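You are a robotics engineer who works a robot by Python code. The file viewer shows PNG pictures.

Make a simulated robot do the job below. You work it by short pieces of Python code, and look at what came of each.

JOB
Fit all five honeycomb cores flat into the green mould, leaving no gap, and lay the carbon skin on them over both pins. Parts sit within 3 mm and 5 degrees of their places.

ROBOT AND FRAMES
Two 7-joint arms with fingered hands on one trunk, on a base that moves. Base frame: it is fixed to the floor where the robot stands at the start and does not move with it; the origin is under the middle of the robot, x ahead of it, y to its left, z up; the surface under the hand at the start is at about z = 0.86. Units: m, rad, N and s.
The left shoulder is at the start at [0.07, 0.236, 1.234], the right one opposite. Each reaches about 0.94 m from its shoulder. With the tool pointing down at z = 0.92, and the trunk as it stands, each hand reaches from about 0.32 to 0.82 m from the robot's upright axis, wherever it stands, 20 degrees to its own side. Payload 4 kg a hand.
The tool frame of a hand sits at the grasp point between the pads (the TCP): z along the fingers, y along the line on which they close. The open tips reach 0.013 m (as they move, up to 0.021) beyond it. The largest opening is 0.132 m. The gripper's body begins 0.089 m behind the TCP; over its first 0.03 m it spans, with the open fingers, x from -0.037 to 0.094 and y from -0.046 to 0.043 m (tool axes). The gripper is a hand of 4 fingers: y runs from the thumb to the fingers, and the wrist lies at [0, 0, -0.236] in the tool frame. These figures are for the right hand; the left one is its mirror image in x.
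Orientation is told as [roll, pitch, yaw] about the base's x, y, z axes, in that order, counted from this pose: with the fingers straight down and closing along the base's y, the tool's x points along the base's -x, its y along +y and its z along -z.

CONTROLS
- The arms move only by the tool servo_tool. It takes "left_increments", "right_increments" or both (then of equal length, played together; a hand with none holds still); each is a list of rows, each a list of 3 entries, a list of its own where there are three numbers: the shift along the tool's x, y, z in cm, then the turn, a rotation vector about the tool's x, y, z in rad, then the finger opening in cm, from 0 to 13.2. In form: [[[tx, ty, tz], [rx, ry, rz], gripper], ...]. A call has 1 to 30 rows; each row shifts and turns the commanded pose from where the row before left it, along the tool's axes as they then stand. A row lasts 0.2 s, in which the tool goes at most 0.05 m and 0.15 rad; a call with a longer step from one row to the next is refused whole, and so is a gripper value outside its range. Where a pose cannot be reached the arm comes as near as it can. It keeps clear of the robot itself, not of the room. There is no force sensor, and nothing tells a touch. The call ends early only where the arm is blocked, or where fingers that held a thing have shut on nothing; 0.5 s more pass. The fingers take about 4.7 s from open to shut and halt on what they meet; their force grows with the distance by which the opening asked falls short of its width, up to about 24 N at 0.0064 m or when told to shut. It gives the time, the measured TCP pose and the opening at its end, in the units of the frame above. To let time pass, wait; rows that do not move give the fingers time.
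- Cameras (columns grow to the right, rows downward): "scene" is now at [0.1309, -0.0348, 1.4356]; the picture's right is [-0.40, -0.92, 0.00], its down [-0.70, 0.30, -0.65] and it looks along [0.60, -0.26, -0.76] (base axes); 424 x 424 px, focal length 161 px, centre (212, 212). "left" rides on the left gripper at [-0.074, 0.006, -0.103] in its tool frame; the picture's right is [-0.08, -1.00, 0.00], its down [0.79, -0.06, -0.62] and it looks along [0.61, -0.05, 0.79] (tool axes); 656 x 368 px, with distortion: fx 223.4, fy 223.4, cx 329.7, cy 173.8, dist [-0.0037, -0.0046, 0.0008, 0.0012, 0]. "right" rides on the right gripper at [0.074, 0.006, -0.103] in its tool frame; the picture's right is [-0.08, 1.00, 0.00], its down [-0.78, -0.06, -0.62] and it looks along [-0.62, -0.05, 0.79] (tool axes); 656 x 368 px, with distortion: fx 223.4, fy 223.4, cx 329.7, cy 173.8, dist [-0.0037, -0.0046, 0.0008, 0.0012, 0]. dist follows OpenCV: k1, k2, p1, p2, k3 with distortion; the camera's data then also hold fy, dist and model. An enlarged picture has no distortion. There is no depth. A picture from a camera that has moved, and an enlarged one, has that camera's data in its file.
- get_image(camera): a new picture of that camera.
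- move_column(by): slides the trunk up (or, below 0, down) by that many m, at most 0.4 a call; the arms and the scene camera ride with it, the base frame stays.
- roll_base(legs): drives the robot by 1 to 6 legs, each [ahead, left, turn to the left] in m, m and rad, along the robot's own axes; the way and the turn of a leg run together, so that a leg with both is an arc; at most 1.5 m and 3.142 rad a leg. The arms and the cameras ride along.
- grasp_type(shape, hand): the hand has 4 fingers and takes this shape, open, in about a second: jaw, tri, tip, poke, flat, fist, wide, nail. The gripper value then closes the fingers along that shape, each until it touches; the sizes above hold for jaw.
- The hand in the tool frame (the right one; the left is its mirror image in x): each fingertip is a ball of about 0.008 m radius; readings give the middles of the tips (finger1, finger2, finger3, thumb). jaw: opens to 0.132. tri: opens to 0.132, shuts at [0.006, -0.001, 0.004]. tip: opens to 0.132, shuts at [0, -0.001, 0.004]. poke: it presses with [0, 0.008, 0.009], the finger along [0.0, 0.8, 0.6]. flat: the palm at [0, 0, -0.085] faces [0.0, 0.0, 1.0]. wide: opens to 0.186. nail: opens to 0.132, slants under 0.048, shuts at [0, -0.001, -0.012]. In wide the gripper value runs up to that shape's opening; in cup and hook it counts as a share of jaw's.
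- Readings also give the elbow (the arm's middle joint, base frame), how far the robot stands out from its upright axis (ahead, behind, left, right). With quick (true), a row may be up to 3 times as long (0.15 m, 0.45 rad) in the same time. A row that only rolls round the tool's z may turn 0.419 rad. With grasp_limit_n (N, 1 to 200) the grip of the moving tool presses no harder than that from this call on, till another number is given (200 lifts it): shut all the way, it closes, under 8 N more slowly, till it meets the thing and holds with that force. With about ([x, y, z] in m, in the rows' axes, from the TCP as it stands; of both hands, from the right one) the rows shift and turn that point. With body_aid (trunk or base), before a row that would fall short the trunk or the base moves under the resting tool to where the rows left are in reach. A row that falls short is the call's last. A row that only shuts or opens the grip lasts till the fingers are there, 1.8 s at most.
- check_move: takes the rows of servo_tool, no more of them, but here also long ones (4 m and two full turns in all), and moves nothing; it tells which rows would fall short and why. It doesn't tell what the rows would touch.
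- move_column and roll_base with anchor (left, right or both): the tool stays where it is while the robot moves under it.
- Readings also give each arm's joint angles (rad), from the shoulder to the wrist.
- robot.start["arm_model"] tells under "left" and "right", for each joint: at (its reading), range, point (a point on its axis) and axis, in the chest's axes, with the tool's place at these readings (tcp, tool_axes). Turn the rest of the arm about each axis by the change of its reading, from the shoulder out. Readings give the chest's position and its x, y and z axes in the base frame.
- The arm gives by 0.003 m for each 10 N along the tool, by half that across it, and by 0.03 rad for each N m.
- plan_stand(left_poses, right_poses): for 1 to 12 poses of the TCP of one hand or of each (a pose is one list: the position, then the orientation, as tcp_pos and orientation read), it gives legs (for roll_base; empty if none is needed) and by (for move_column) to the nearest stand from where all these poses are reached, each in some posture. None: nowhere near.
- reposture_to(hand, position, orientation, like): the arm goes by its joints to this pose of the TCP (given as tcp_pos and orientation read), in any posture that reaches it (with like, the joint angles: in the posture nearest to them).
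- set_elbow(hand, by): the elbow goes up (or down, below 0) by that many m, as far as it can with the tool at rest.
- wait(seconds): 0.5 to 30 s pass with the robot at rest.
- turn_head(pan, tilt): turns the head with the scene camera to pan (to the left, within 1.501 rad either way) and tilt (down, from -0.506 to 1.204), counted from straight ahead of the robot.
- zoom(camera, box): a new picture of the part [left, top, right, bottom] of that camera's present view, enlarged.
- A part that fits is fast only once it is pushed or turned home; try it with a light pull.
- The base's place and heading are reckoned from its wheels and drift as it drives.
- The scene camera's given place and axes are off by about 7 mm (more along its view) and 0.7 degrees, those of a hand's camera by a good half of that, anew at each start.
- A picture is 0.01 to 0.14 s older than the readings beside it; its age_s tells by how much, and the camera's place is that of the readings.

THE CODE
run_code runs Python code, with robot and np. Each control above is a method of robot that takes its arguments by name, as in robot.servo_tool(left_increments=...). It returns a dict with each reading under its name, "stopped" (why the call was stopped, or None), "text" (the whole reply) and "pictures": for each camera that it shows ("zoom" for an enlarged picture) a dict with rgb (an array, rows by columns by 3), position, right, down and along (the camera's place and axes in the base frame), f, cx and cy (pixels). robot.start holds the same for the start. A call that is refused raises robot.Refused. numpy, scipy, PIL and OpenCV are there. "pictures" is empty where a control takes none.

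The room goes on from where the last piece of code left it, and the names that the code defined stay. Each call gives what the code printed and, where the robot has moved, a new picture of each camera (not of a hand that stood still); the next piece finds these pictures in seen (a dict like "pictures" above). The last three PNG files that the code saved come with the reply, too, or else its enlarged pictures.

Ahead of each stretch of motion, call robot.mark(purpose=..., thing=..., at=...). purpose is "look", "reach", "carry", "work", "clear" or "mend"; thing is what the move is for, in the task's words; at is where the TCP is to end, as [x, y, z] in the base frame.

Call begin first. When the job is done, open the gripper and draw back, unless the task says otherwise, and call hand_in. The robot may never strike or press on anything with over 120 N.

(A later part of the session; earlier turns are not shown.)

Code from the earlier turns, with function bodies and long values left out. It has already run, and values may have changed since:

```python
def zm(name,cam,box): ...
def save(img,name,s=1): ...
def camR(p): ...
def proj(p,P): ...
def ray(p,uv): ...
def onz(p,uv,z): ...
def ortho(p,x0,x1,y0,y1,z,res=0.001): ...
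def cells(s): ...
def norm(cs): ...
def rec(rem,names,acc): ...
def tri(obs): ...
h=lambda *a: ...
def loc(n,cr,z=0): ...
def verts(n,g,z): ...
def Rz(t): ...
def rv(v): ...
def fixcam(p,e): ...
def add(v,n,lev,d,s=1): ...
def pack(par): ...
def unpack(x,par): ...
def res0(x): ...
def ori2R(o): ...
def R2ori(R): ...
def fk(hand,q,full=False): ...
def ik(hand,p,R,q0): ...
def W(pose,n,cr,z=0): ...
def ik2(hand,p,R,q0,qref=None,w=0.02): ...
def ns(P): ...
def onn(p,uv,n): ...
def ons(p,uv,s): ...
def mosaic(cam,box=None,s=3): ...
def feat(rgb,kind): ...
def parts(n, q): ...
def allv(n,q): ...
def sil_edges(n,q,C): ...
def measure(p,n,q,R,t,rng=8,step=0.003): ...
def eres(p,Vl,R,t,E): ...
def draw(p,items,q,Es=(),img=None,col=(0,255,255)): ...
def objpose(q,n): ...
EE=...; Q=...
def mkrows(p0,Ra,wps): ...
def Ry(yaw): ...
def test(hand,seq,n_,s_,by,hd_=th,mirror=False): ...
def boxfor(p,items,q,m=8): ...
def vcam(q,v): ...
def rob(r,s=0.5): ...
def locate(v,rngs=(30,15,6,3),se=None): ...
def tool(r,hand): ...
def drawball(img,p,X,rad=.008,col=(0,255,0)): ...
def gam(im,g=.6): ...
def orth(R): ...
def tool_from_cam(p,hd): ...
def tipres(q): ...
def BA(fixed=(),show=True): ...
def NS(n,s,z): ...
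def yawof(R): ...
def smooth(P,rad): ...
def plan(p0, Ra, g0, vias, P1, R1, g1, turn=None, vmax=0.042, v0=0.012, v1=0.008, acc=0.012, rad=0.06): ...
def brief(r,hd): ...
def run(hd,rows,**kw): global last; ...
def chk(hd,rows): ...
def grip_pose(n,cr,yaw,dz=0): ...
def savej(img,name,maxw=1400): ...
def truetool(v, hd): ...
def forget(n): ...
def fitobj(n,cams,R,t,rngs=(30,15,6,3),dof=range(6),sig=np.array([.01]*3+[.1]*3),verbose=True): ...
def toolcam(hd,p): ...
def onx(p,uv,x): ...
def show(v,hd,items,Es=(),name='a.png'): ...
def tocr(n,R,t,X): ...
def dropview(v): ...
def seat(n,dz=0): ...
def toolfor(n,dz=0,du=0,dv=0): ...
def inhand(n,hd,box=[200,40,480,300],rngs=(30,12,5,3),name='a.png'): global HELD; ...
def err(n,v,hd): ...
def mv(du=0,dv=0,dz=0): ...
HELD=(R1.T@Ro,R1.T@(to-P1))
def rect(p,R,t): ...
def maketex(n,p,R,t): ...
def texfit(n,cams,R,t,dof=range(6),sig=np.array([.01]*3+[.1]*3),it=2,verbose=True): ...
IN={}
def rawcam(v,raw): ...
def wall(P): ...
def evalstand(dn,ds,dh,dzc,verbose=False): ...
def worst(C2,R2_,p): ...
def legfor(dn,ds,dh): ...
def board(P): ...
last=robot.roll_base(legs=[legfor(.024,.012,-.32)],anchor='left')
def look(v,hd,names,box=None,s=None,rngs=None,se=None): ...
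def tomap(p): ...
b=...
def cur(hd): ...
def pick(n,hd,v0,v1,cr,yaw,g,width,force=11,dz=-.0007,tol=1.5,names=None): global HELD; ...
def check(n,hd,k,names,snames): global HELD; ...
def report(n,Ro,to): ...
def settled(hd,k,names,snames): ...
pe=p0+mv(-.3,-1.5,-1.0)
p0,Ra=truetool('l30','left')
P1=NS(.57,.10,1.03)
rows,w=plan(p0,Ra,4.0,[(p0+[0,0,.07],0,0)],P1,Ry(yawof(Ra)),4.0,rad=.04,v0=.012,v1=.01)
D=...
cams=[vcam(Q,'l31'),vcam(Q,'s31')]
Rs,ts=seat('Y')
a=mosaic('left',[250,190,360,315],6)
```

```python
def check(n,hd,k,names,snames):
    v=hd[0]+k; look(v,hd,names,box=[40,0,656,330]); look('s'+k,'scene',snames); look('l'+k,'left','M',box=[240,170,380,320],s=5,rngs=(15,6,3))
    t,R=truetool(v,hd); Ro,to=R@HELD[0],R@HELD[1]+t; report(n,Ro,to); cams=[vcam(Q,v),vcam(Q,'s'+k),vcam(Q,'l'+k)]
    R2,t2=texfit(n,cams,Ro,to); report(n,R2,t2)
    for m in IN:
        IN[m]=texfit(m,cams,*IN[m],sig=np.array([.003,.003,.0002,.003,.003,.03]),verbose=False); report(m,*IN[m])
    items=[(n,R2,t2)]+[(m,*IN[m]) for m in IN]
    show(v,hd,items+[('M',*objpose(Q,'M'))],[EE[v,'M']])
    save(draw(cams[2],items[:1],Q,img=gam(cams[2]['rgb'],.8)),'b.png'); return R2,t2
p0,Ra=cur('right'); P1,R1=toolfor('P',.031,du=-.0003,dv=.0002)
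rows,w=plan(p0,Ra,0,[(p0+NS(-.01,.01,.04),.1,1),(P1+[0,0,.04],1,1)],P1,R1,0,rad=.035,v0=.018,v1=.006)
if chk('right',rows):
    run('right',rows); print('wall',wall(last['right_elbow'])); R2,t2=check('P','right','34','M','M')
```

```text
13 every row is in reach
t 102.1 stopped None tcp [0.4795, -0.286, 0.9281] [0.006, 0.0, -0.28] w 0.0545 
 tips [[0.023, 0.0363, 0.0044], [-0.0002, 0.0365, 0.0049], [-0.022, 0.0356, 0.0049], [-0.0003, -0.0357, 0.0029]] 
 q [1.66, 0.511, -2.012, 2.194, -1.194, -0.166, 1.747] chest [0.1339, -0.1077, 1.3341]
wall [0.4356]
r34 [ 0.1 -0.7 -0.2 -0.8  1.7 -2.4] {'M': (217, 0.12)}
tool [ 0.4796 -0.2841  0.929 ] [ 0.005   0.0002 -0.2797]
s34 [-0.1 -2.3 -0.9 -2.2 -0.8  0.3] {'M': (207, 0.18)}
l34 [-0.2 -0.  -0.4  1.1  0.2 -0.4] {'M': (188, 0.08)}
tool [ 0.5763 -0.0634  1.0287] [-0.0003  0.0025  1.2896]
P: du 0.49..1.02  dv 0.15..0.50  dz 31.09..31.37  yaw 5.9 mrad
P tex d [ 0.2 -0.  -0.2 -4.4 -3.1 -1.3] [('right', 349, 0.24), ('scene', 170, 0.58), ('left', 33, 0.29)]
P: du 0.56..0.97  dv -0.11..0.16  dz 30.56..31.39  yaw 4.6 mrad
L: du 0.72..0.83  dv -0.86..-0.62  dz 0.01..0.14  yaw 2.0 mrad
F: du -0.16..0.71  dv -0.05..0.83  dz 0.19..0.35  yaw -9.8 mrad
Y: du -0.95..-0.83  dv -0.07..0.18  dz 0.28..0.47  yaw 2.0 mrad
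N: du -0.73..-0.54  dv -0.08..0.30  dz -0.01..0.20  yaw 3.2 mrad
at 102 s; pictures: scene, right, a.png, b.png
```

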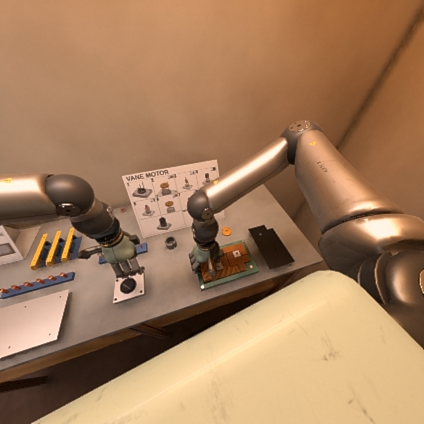

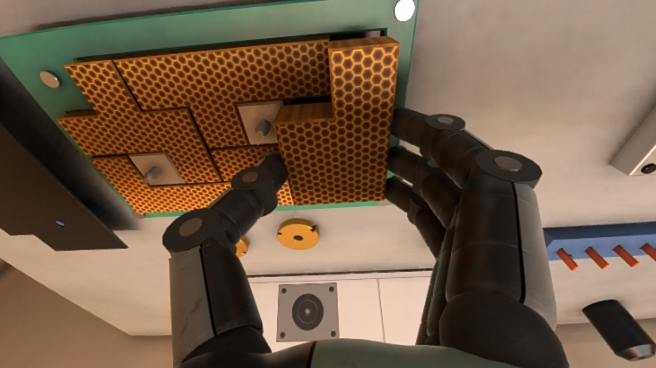

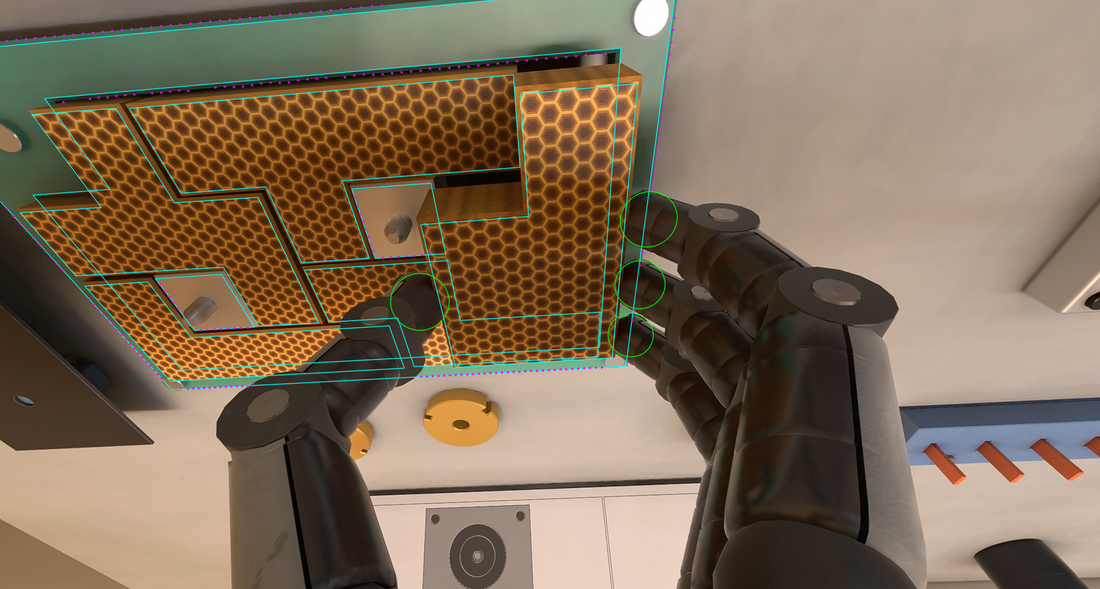

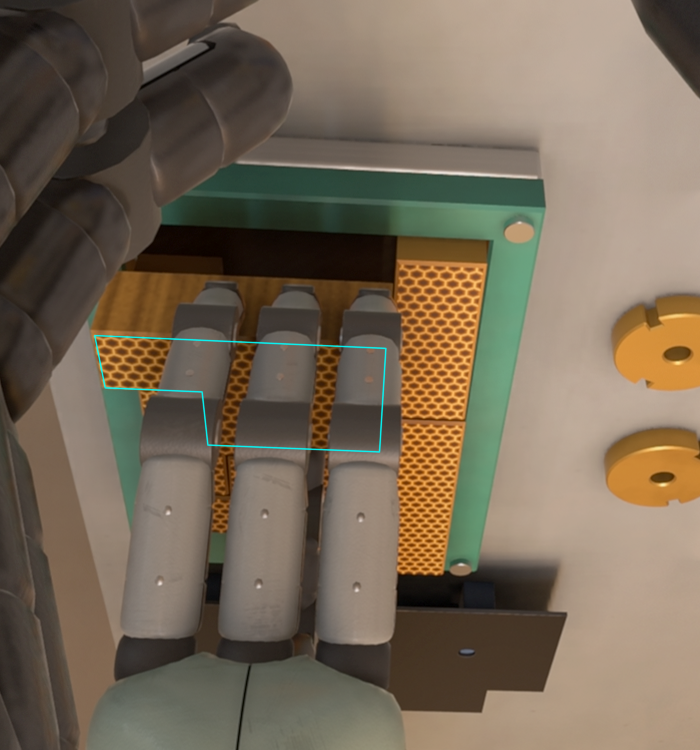

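```python
p0,Ra=truetool('r34','right')
run('right',mkrows(p0,Ra,[(p0+mv(-1.0,0,-z),Ra,0) for z in (2.5,5.0)]))
R2,t2=check('P','right','35','M','M'); D=report('P',R2,t2).mean(0)
assert -1.8<D[0]<.7 and abs(D[1]-.15)<1.0
p0,Ra=truetool('r35','right'); a=-.4-D[0]; b=.15-D[1]
rows=mkrows(p0,Ra,[(p0+mv(a*.8+k,b*.8,z-D[2]),Ra,0) for k,z in ((0,24),(0,21),(.2,17.5),(.5,14))]); run('right',rows)
R2,t2=check('P','right','36','M','M')
```

```text
t 102.9 stopped None tcp [0.4813, -0.2855, 0.9228] [0.006, 0.002, -0.282] w 0.0545 
 tips [[0.023, 0.0363, 0.0044], [-0.0002, 0.0365, 0.0049], [-0.022, 0.0356, 0.0049], [-0.0003, -0.0357, 0.0029]] 
 q [1.648, 0.503, -2.018, 2.176, -1.187, -0.175, 1.737] chest [0.134, -0.1077, 1.3341]
r35 [ 0.1 -0.5 -1.3 -1.   1.2 -1.1] {'M': (201, 0.14)}
tool [ 0.482  -0.283   0.9229] [ 0.0049  0.0009 -0.281 ]
s35 [-0.  -2.2 -1.  -2.1 -0.9  0. ] {'M': (194, 0.16)}
l35 [-0.1  0.1 -0.3  1.   0.1 -0.4] {'M': (210, 0.08)}
tool [ 0.5764 -0.0635  1.0286] [-0.0002  0.0025  1.2894]
P: du -1.21..-0.79  dv -1.74..-1.46  dz 25.01..25.33  yaw 4.7 mrad
P tex d [ 0.2  0.  -0.2 -4.2 -2.7 -1.2] [('right', 349, 0.22), ('scene', 167, 0.57), ('left', 37, 0.68)]
P: du -1.14..-0.83  dv -1.96..-1.75  dz 24.61..25.34  yaw 3.5 mrad
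L: du 0.74..0.85  dv -0.86..-0.63  dz -0.00..0.13  yaw 1.9 mrad
F: du -0.14..0.73  dv -0.05..0.82  dz 0.15..0.33  yaw -9.8 mrad
Y: du -0.93..-0.82  dv -0.07..0.16  dz 0.26..0.36  yaw 1.9 mrad
N: du -0.71..-0.54  dv -0.08..0.27  dz -0.02..0.18  yaw 3.0 mrad
P: du -1.14..-0.83  dv -1.96..-1.75  dz 24.61..25.34  yaw 3.5 mrad
Traceback (most recent call last):
  File "code66", line 5, in <module>
    assert -1.8<D[0]<.7 and abs(D[1]-.15)<1.0
           ^^^^^^^^^^^^^^^^^^^^^^^^^^^^^^^^^^
AssertionError
at 103 s; pictures: scene, right, a.png, b.png
```

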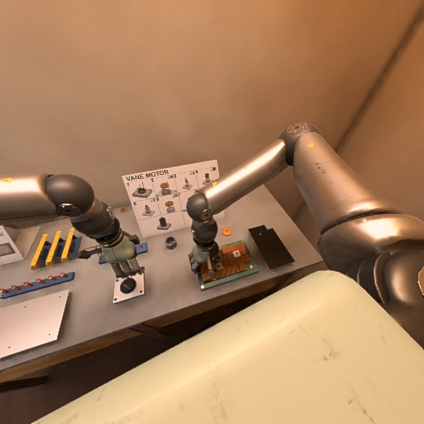

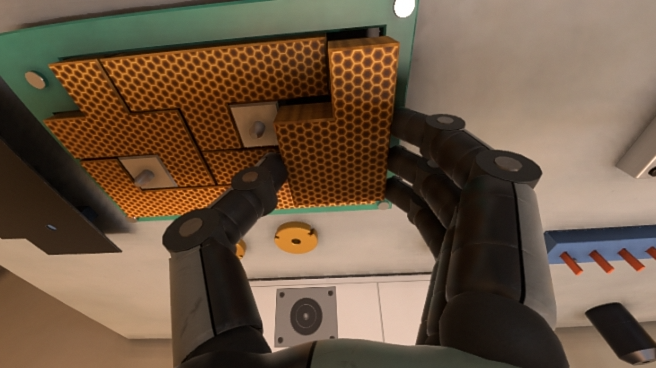

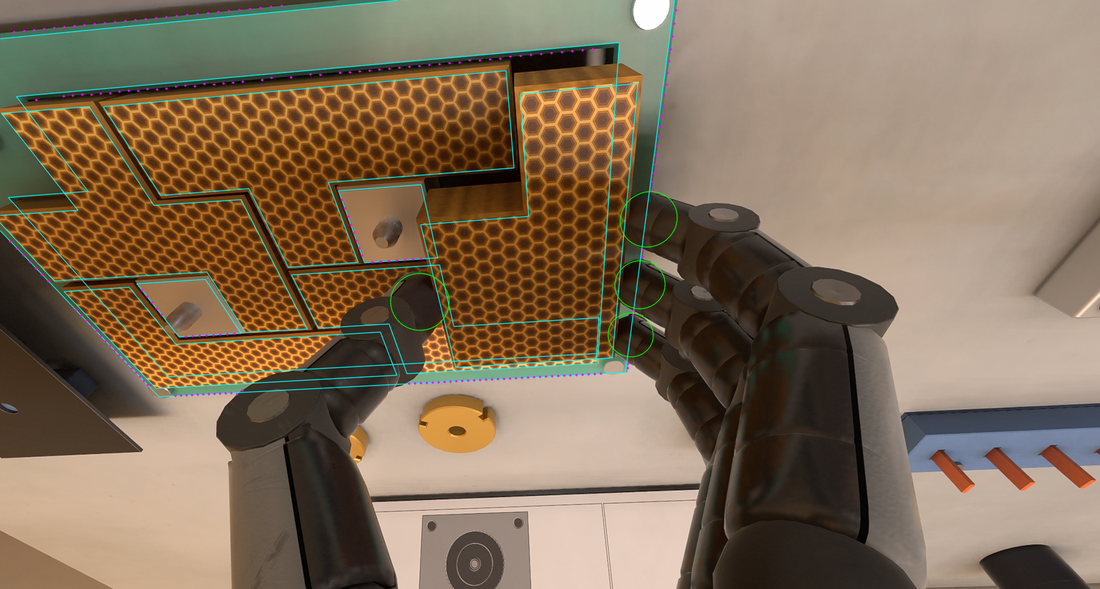

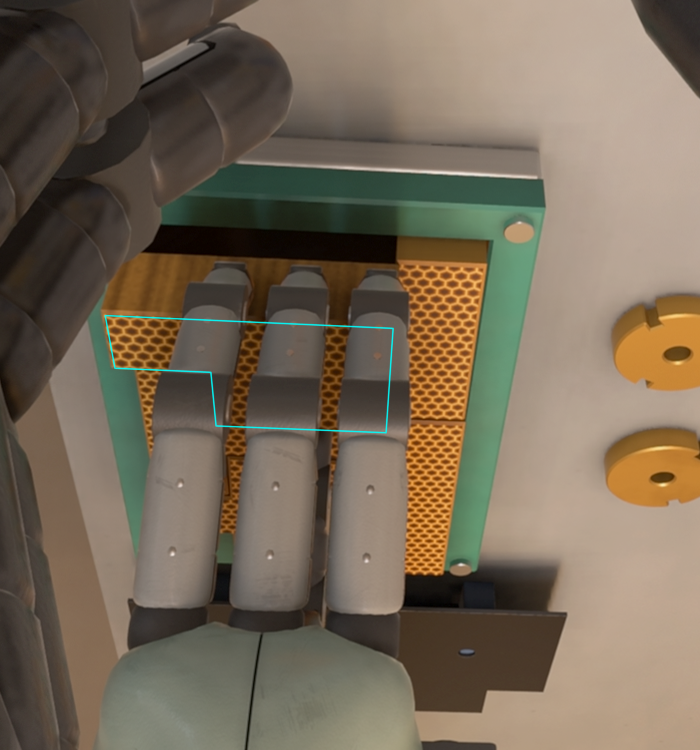

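```python
p0,Ra=truetool('r35','right')
rows=mkrows(p0,Ra,[(p0+mv(a,b,-z),Ra,0) for a,b,z in ((.4,1.7,.3),(.5,1.8,3),(.7,1.8,7),(1.0,1.8,11))]); run('right',rows)
R2,t2=check('P','right','36','M','M')
```

```text
t 104.0 stopped None tcp [0.4799, -0.2855, 0.9114] [0.004, 0.0, -0.28] w 0.0545 
 tips [[0.023, 0.0363, 0.0044], [-0.0002, 0.0365, 0.0049], [-0.022, 0.0356, 0.0049], [-0.0003, -0.0357, 0.0029]] 
 q [1.623, 0.503, -2.03, 2.168, -1.178, -0.202, 1.726] chest [0.1337, -0.1075, 1.3342]
r36 [-0.2 -0.6 -0.2  0.6  1.6 -0.7] {'M': (180, 0.09)}
tool [ 0.4791 -0.2841  0.9124] [ 0.0045  0.0008 -0.28  ]
s36 [-0.2 -2.2 -1.  -2.  -0.8  0.1] {'M': (180, 0.15)}
l36 [ 0.   0.1 -0.3  1.2 -0.1 -0.6] {'M': (208, 0.08)}
tool [ 0.5763 -0.0634  1.0287] [-0.0002  0.0025  1.2895]
P: du 0.65..1.16  dv 0.70..1.03  dz 14.53..14.87  yaw 5.6 mrad
P tex d [ 0.2  0.1 -0.1 -3.7 -2.4 -0.7] [('right', 349, 0.2), ('scene', 167, 0.63), ('left', 30, 0.39)]
P: du 0.61..1.05  dv 0.49..0.78  dz 14.19..14.90  yaw 4.9 mrad
L: du 0.68..0.80  dv -0.87..-0.62  dz -0.03..0.15  yaw 2.1 mrad
F: du -0.16..0.69  dv -0.05..0.80  dz 0.17..0.30  yaw -9.5 mrad
Y: du -0.53..-0.21  dv -0.28..0.37  dz 0.21..0.40  yaw 5.5 mrad
N: du -0.46..-0.17  dv -0.15..0.44  dz 0.04..0.22  yaw 5.0 mrad
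at 104 s; pictures: scene, right, a.png, b.png
```

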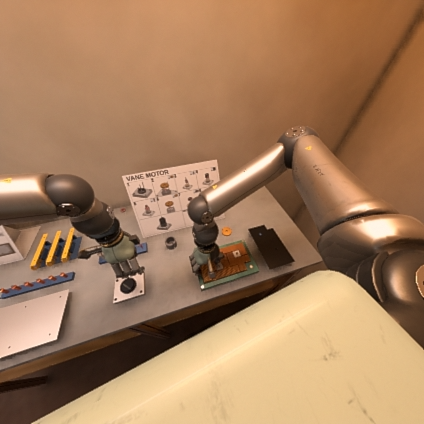

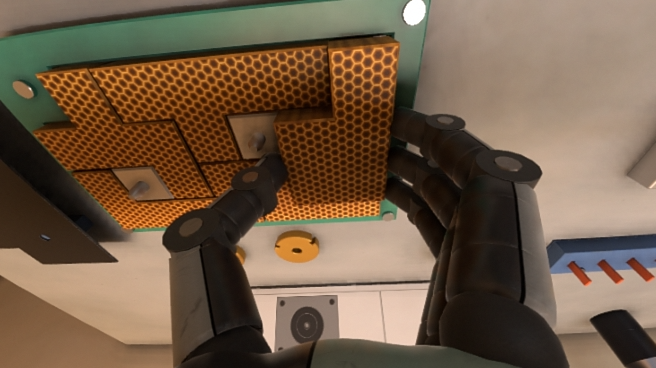

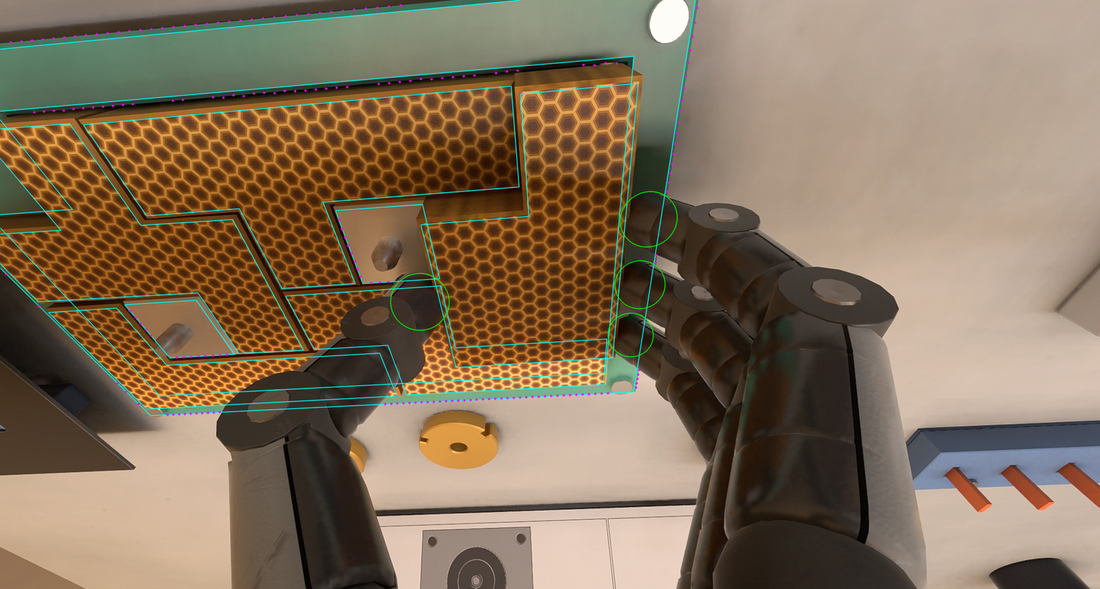

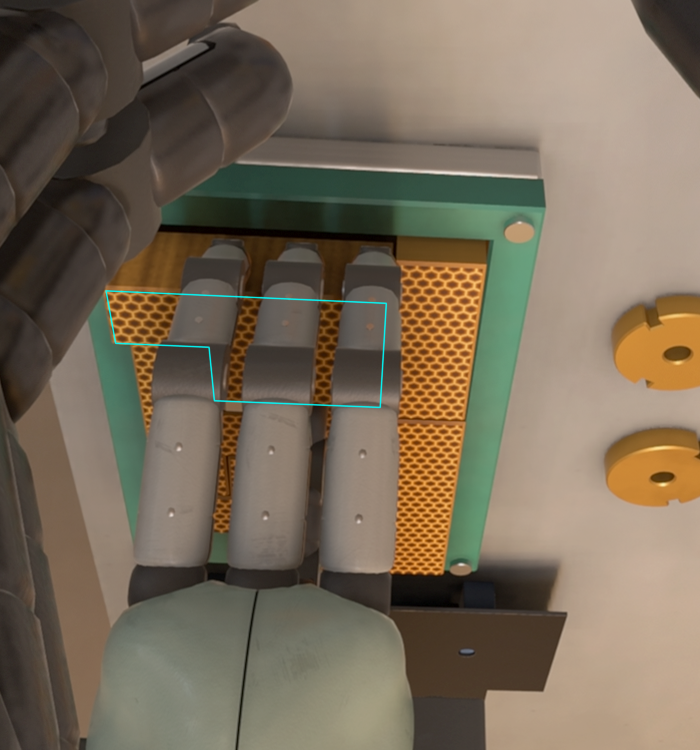

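```python
p0,Ra=truetool('r36','right'); pe=p0+mv(-.3,-.4,-1.3)
run('right',mkrows(p0,Ra,[(pe,Ra,0),(pe,Ra,6.8)]))
def settled(k):
    look('r'+k,'right','M',box=[40,0,656,330]); look('s'+k,'scene','M'); look('l'+k,'left','M',box=[240,170,380,320],s=5,rngs=(15,6,3)); cams=[vcam(Q,c+k) for c in 'rsl']; D={}
    for m in IN:
        IN[m]=texfit(m,cams,*IN[m]); D[m]=report(m,*IN[m])
    show('r'+k,'right',[(m,*IN[m]) for m in IN],name='a.png'); save(gam(cams[2]['rgb'],.8),'b.png'); return D
IN['P']=seat('P'); D=settled('37')
```

```text
t 105.9 stopped None tcp [0.4795, -0.2863, 0.9096] [-0.004, 0.0, -0.281] w 0.0712 
 tips [[0.0232, 0.042, 0.0057], [-0.0003, 0.0414, 0.0053], [-0.0224, 0.0413, 0.0046], [0.0001, -0.0469, 0.0034]] 
 q [1.623, 0.492, -2.03, 2.159, -1.183, -0.199, 1.731] chest [0.1335, -0.1064, 1.3336]
r37 [ 0.1 -0.3  0.2  1.1  0.4 -1.1] {'M': (167, 0.08)}
tool [ 0.4796 -0.2829  0.9117] [-0.0045 -0.0009 -0.2797]
s37 [-0.  -1.6 -1.1 -1.5 -0.8 -0.2] {'M': (187, 0.12)}
l37 [-0.7  1.  -0.3  1.6  0.9 -0.2] {'M': (192, 0.07)}
tool [ 0.5764 -0.0629  1.0284] [0.0005 0.0034 1.2894]
L tex d [-0.1 -0.4 -0.  -0.6  0.1  0.6] [('right', 160, 0.26), ('scene', 270, 0.08), ('left', 203, 0.11)]
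L: du 1.04..1.20  dv -0.90..-0.59  dz -0.11..0.14  yaw 2.6 mrad
F tex d [-0.  -0.6 -0.1 -1.1 -0.1  6.6] [('right', 280, 0.11), ('scene', 294, 0.25)]
F: du 0.72..0.98  dv 0.08..0.33  dz 0.06..0.30  yaw -2.9 mrad
Y tex d [-0.3 -0.  -0.1 -2.   0.   5.8] [('right', 326, 0.15), ('scene', 296, 0.19), ('left', 10, 0.08)]
Y: du -0.64..0.03  dv -0.30..1.05  dz 0.14..0.29  yaw 11.3 mrad
N tex d [-0.6 -2.2 -0.1 -0.5 -0.9  1.8] [('right', 186, 0.15), ('scene', 10, 0.19), ('left', 164, 0.15)]
N: du 1.72..2.12  dv -0.30..0.51  dz -0.09..0.12  yaw 6.8 mrad
P tex d [-0.3  0.8  0.3 -2.3 -0.5 -5.8] [('right', 349, 0.2), ('scene', 183, 0.42), ('left', 37, 0.24)]
P: du -1.01..-0.49  dv 0.40..0.74  dz 0.14..0.36  yaw -5.8 mrad
at 106 s; pictures: scene, right, a.png, b.png
```

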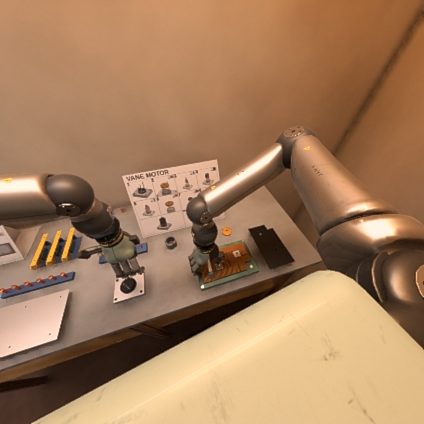

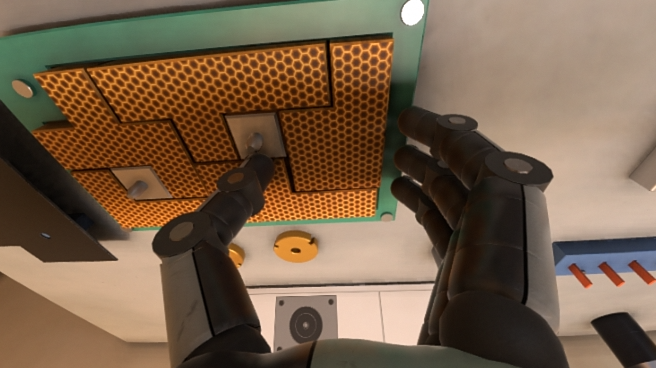

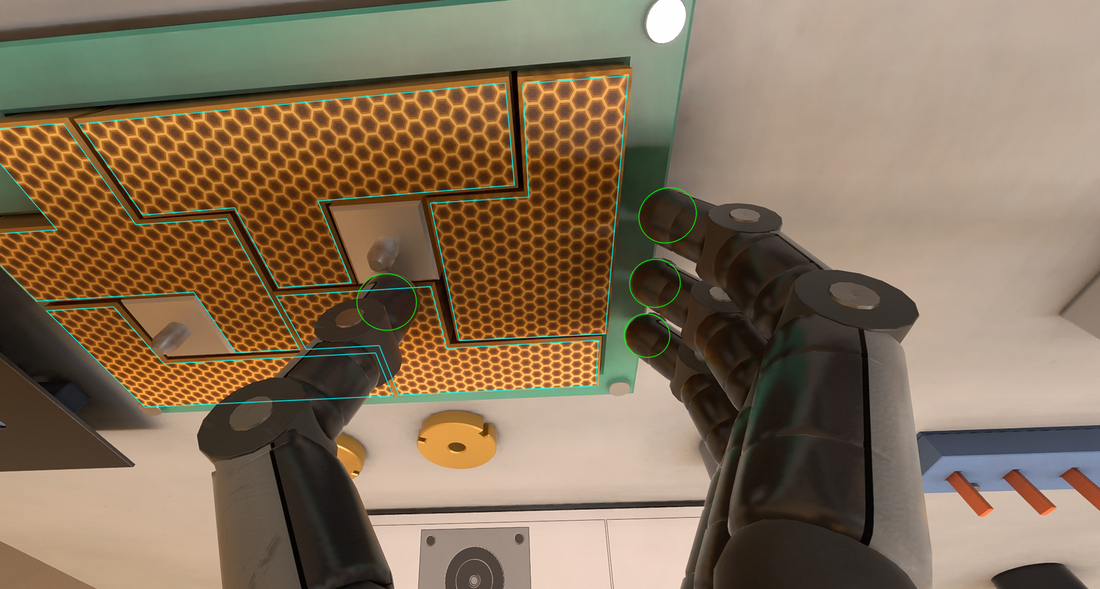

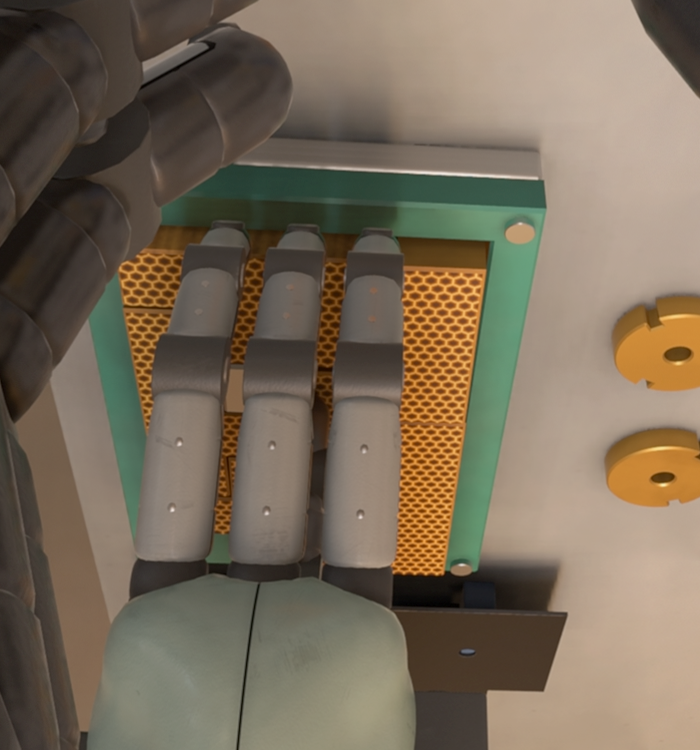

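```python
p0,Ra=truetool('r37','right'); pe=p0+mv(-4,0,0)
robot.mark(purpose='work',thing='honeycomb core (N shape)',at=pe.tolist())
run('right',mkrows(p0,Ra,[(p0+mv(-2,0,0),Ra,6.8),(pe,Ra,6.8)]))
P1,R1=grip_pose('S',(3.39,2.03),90,.03)
rows,w=plan(pe,Ra,6.8,[(pe+[0,0,.045],0,0),(P1+[0,0,.03],1,1)],P1,R1,13.2,turn=1,rad=.025,v0=.012,v1=.008)
print(ns(np.array([x[0] for x in w]))[[5,10,15,19,20,-1]])
if chk('right',rows):
    robot.mark(purpose='reach',thing='carbon skin',at=P1.tolist()); run('right',rows[:20]); wl=wall(last['right_elbow'])[0]; print('wall',wl,ns(last['right_elbow']))
    Cp=np.array(last['chest position']); CR=orth(np.array(last['chest axes']).T); qn=np.array(last['right_joint angles']); q=qn
    for P,R,g in w[20:]: q,e=ik('right',CR.T@(P-Cp),CR.T@R,q); print(q.round(2),wall(CR@fk('right',q,1)[2][3]+Cp),worst(Cp,CR,P))
    D=settled('38')
```

```text
t 106.8 stopped None tcp [0.4805, -0.2828, 0.9114] [-0.007, 0.001, -0.28] w 0.072 
 tips [[0.0232, 0.042, 0.0057], [-0.0003, 0.0414, 0.0053], [-0.0224, 0.0413, 0.0046], [0.0004, -0.048, 0.0049]] 
 q [1.621, 0.482, -2.026, 2.154, -1.187, -0.195, 1.737] chest [0.1337, -0.1074, 1.334]
[[ 0.5428 -0.1861  0.9551]
 [ 0.5465 -0.2524  0.9532]
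 [ 0.5501 -0.3188  0.9512]
 [ 0.5531 -0.3718  0.9496]
 [ 0.5538 -0.3851  0.9492]
 [ 0.5568 -0.4381  0.9176]]
27 every row is in reach
t 112.2 stopped None tcp [0.425, -0.5139, 0.9463] [-0.01, -0.003, 2.172] w 0.1163 
 tips [[0.0227, 0.0673, 0.0056], [-0.0004, 0.067, 0.0051], [-0.0227, 0.0661, 0.0052], [0.0004, -0.0691, 0.0038]] 
 q [1.869, 1.297, -2.201, 2.265, -1.243, -0.155, -1.422] chest [0.1324, -0.1083, 1.336]
wall 0.16480999309742433 [[ 0.4072 -0.6054  1.3513]]
[ 1.88  1.31 -2.21  2.24 -1.25 -0.14 -1.6 ] [0.1624] 0.08728527328251029
[ 1.89  1.35 -2.21  2.22 -1.26 -0.14 -1.79] [0.1518] 0.08075753377612888
[ 1.9   1.38 -2.22  2.2  -1.27 -0.14 -1.98] [0.142] 0.0748924289651918
[ 1.91  1.41 -2.22  2.18 -1.28 -0.13 -2.16] [0.1332] 0.06977612137379037
[ 1.91  1.43 -2.23  2.15 -1.27 -0.14 -2.31] [0.1281] 0.0667984358486594
[ 1.87  1.42 -2.25  2.13 -1.22 -0.16 -2.37] [0.1306] 0.06782724628382532
[ 1.85  1.41 -2.26  2.12 -1.19 -0.17 -2.37] [0.133] 0.06889974244792278
r38 [-1.2  0.3  0.6 -0.4  2.2  0. ] {'M': (314, 0.2)}
tool [ 0.4254 -0.5132  0.9469] [-0.0093 -0.0045  2.1727]
s38 [-0.6 -3.3 -1.1 -3.7 -0.4 -0.5] {'M': (298, 0.19)}
l38 [-0.   0.7 -1.8  3.2  0.5 -0.1] {'M': (242, 0.11)}
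tool [ 0.5763 -0.0647  1.0287] [0.0008 0.0012 1.2893]
L tex d [ 0.   0.2 -0.   2.  -0.9  0.2] [('right', 103, 0.16), ('scene', 294, 0.14), ('left', 289, 0.06)]
L: du 0.85..1.02  dv -0.89..-0.55  dz -0.07..0.06  yaw 2.8 mrad
F tex d [ 0.1 -0.  -0.1  3.8  0.9  2. ] [('right', 279, 0.15), ('scene', 294, 0.3), ('left', 288, 0.09)]
F: du 0.79..0.87  dv 0.09..0.16  dz -0.02..0.13  yaw -0.8 mrad
Y tex d [ 0.1  0.1 -0.1  2.1  3.  -0. ] [('right', 320, 0.1), ('scene', 326, 0.33), ('left', 326, 0.09)]
Y: du -0.72..-0.06  dv -0.35..0.99  dz 0.04..0.20  yaw 11.2 mrad
N tex d [-2.4 -0.4  0.2  2.8  2.7 -6.1] [('right', 11, 0.34), ('scene', 284, 0.14), ('left', 283, 0.07)]
N: du 2.97..3.02  dv 2.24..2.33  dz 0.03..0.40  yaw 0.7 mrad
P tex d [0.2 0.3 0.1 1.3 2.2 0.4] [('scene', 349, 0.31), ('left', 349, 0.14)]
P: du -1.37..-0.89  dv 0.29..0.61  dz 0.27..0.43  yaw -5.4 mrad
at 112 s; pictures: scene, right, a.png, b.png
```

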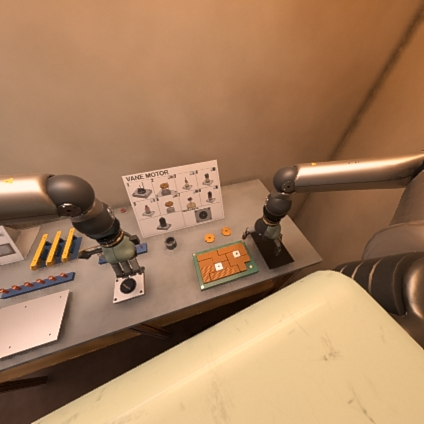

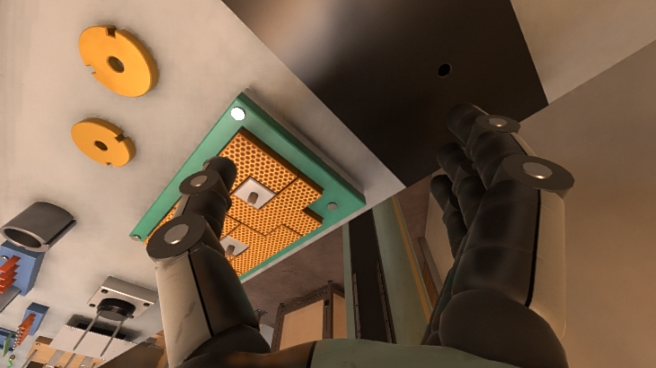

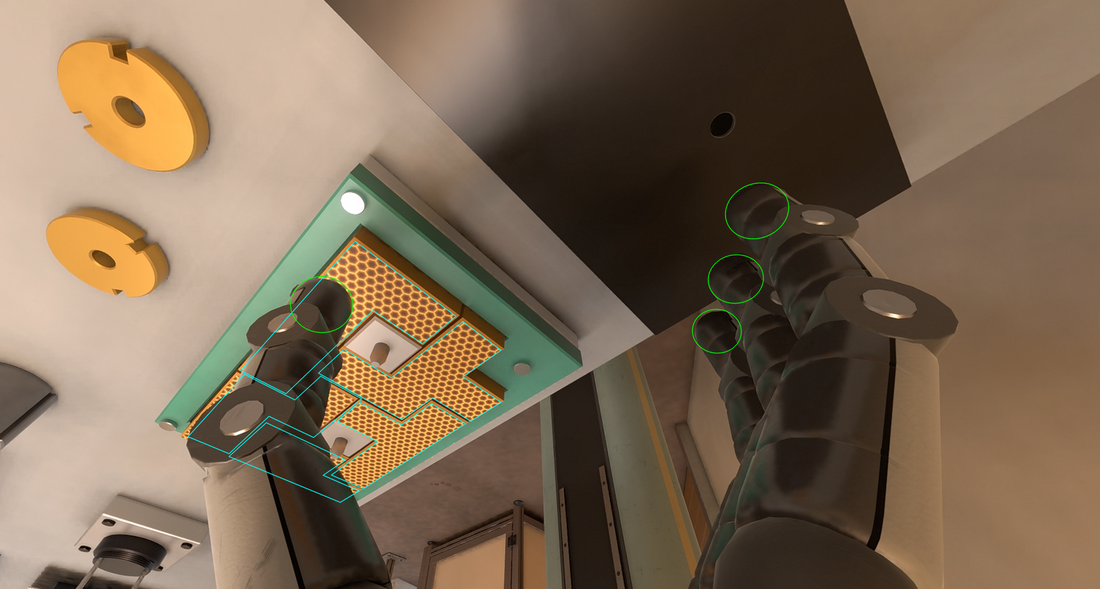

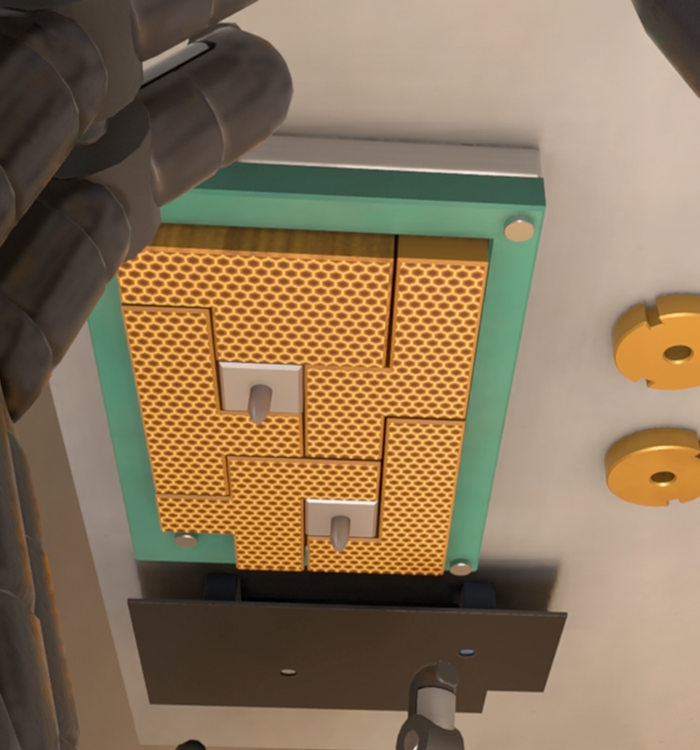

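```python
cams=[vcam(Q,c+'38') for c in 'rsl']; Rs,ts=seat('N'); IN['N']=texfit('N',cams,Rs,ts+mv(-.5,0,0)); report('N',*IN['N'])
save(draw(cams[2],[(m,*IN[m]) for m in IN],Q,img=gam(cams[2]['rgb'],.8))[170:620,70:570],'b.png',2)
p0,Ra=truetool('r38','right'); P1,R1=grip_pose('S',(3.39,2.03),90,.03)
rows,w=plan(p0,Ra,12.0,[(P1+[0,0,.02],1,1)],P1,R1,13.2,turn=1,rad=.02,v0=.025,v1=.008)
if chk('right',rows):
    run('right',rows); print('wall',wall(last['right_elbow']))
    t,R=look('r39','right','SM',box=[20,0,656,330]); print(P1,R2ori(R1))
    print(tocr('S',*objpose(Q,'S'),np.array(last['right_fingertips'])@R.T+t))
    show('r39','right',[(n,*objpose(Q,n)) for n in 'SM'],[EE['r39','S'],EE['r39','M']])
```

```text
N tex d [0.3 0.6 0.2 3.9 1.7 0.6] [('scene', 293, 0.14), ('left', 292, 0.07)]
N: du -1.21..-1.17  dv -0.15..-0.07  dz 0.05..0.44  yaw 0.6 mrad
8 every row is in reach
t 114.1 stopped None tcp [0.4106, -0.5772, 0.9175] [-0.004, -0.001, 2.864] w 0.1296 
 tips [[0.0224, 0.0746, 0.0056], [0.0005, 0.0749, 0.0048], [-0.0234, 0.0741, 0.0048], [0.0, -0.0755, 0.0022]] 
 q [1.82, 1.435, -2.213, 2.128, -1.21, -0.176, -2.382] chest [0.1324, -0.1087, 1.336]
wall [0.1264]
r39 [ 0.4  0.8  0.8 -0.   0.2 -2.8] {'S': (109, 0.46), 'M': (147, 0.18)}
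tool [ 0.4104 -0.5765  0.918 ] [-0.0052 -0.0008  2.865 ]
[ 0.4111 -0.577   0.9176] [0.     0.     2.8587]
[[123.76 135.12  24.32]
 [101.86 135.56  25.13]
 [ 77.96 134.91  25.16]
 [100.42 -14.82  28.51]]
at 114 s; pictures: scene, right, b.png, a.png
```

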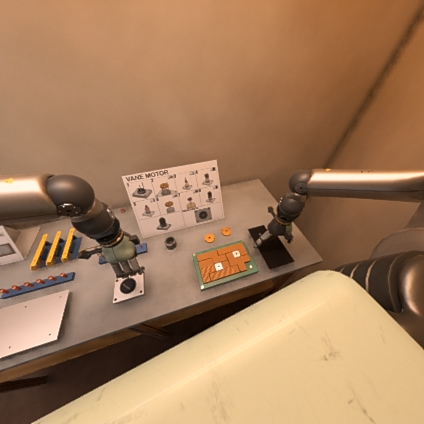

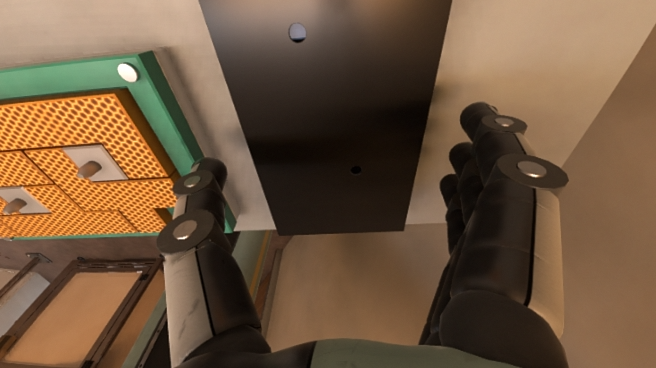

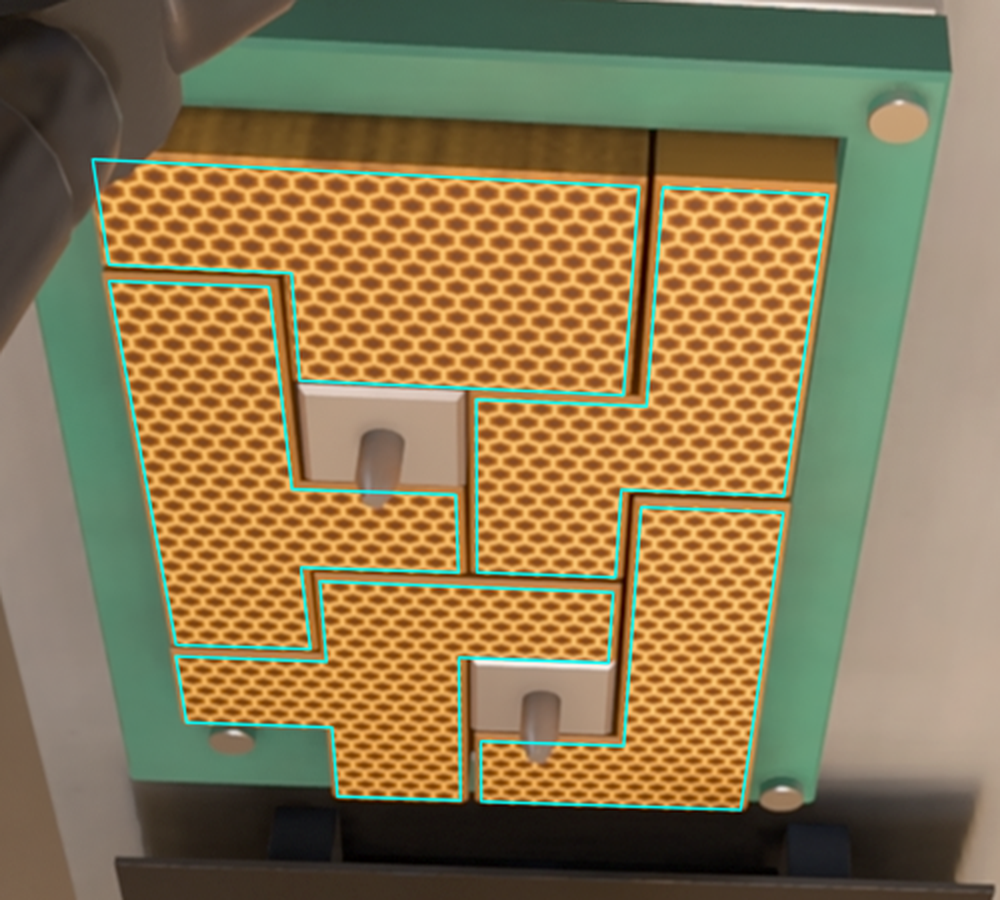

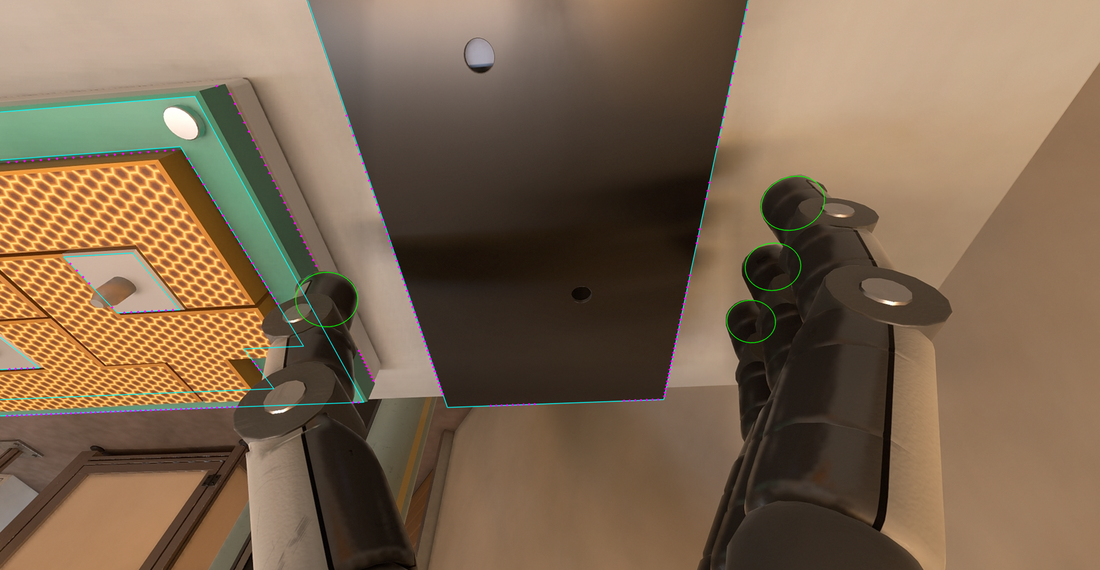

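```python
look('s39','scene','M'); look('l39','left','M',box=[240,170,380,320],s=5,rngs=(15,6,3))
cams=[vcam(Q,c+'39') for c in 'rsl']; RS,tS,Es=fitobj('S',cams,*objpose(Q,'S'),rngs=(6,3))
p=cams[0]; k=p['rgb'].shape[1]/1100
print('hole',tocr('S',*objpose(Q,'S'),onz(p,np.array([(464,54),(496,56),(479,37),(480,73),(571,294),(592,294)])*k,objpose(Q,'S')[1][2])))
p=vcam(Q,'r23'); k=p['rgb'].shape[1]/1100; zM=objpose(Q,'M')[1][2]
print('pin top',tocr('M',*objpose(Q,'M'),onz(p,np.array([(280,106),(301,108)])*k,zM+.012)),'base',tocr('M',*objpose(Q,'M'),onz(p,np.array([(331,98),(310,76)])*k,zM)))
p0,Ra=truetool('r39','right'); P1,R1=grip_pose('S',(3.39,2.02),90,.0032); R1=R1@rv([-.015,0,0])
print(tocr('S',*objpose(Q,'S'),np.array(last['right_fingertips'])@R1.T+P1))
rows,w=plan(p0,Ra,13.2,[],P1,R1,13.2,v0=.006,v1=.003,acc=.004); run('right',rows); print('wall',wall(last['right_elbow']))
t,R=look('r40','right','SM',box=[20,0,656,330]); print(tocr('S',*objpose(Q,'S'),np.array(last['right_fingertips'])@R.T+t))
show('r40','right',[(n,*objpose(Q,n)) for n in 'SM'],[EE['r40','S'],EE['r40','M']])
save(gam(mosaic('left',[255,265,365,327],6)['rgb'],.6),'b.png',1.6)
```

```text
s39 [-0.3 -2.4 -1.9 -2.4 -0.5  1.3] {'M': (293, 0.34)}
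l39 [-0.   1.  -2.   3.5  0.2 -0.5] {'M': (248, 0.09)}
tool [ 0.5764 -0.0649  1.0287] [0.0015 0.0009 1.2895]
S d [-0.1 -0.1  0.   8.  -1.1 -0.4] sd [0.04 0.03 0.03 0.73 0.46 0.33] [(165, 0.27), (59, 0.44), (206, 0.16)]
hole [[165.92  40.6    0.  ]
 [164.77  49.87   0.  ]
 [169.68  45.64   0.  ]
 [160.81  44.5    0.  ]
 [ 75.95  70.47   0.  ]
 [ 75.37  79.49   0.  ]]
pin top [[165.54  42.51  12.  ]
 [164.83  46.77  12.  ]] base [[164.5   48.69   0.  ]
 [169.28  45.53   0.  ]]
[[124.1  135.28  -1.28]
 [102.2  135.56  -0.48]
 [ 78.3  134.76  -0.49]
 [101.7  -14.86  -0.13]]
t 115.5 stopped None tcp [0.4117, -0.5781, 0.8892] [0.021, -0.004, 2.847] w 0.1296 
 tips [[0.0224, 0.0746, 0.0056], [0.0005, 0.0749, 0.0048], [-0.0234, 0.0741, 0.0048], [0.0, -0.0755, 0.0022]] 
 q [1.676, 1.388, -2.159, 2.084, -1.148, -0.229, -2.37] chest [0.1336, -0.1086, 1.3339]
wall [0.1419]
r40 [ 0.9 -0.3  1.3 -0.4 -0.7 -2.8] {'S': (124, 0.21), 'M': (77, 0.3)}
tool [ 0.4115 -0.5769  0.889 ] [ 0.0174 -0.0042  2.8498]
[[123.78 135.61  -3.  ]
 [101.88 135.7   -2.11]
 [ 77.99 134.69  -2.02]
 [102.72 -14.72  -2.12]]
at 116 s; pictures: scene, right, a.png, b.png
```

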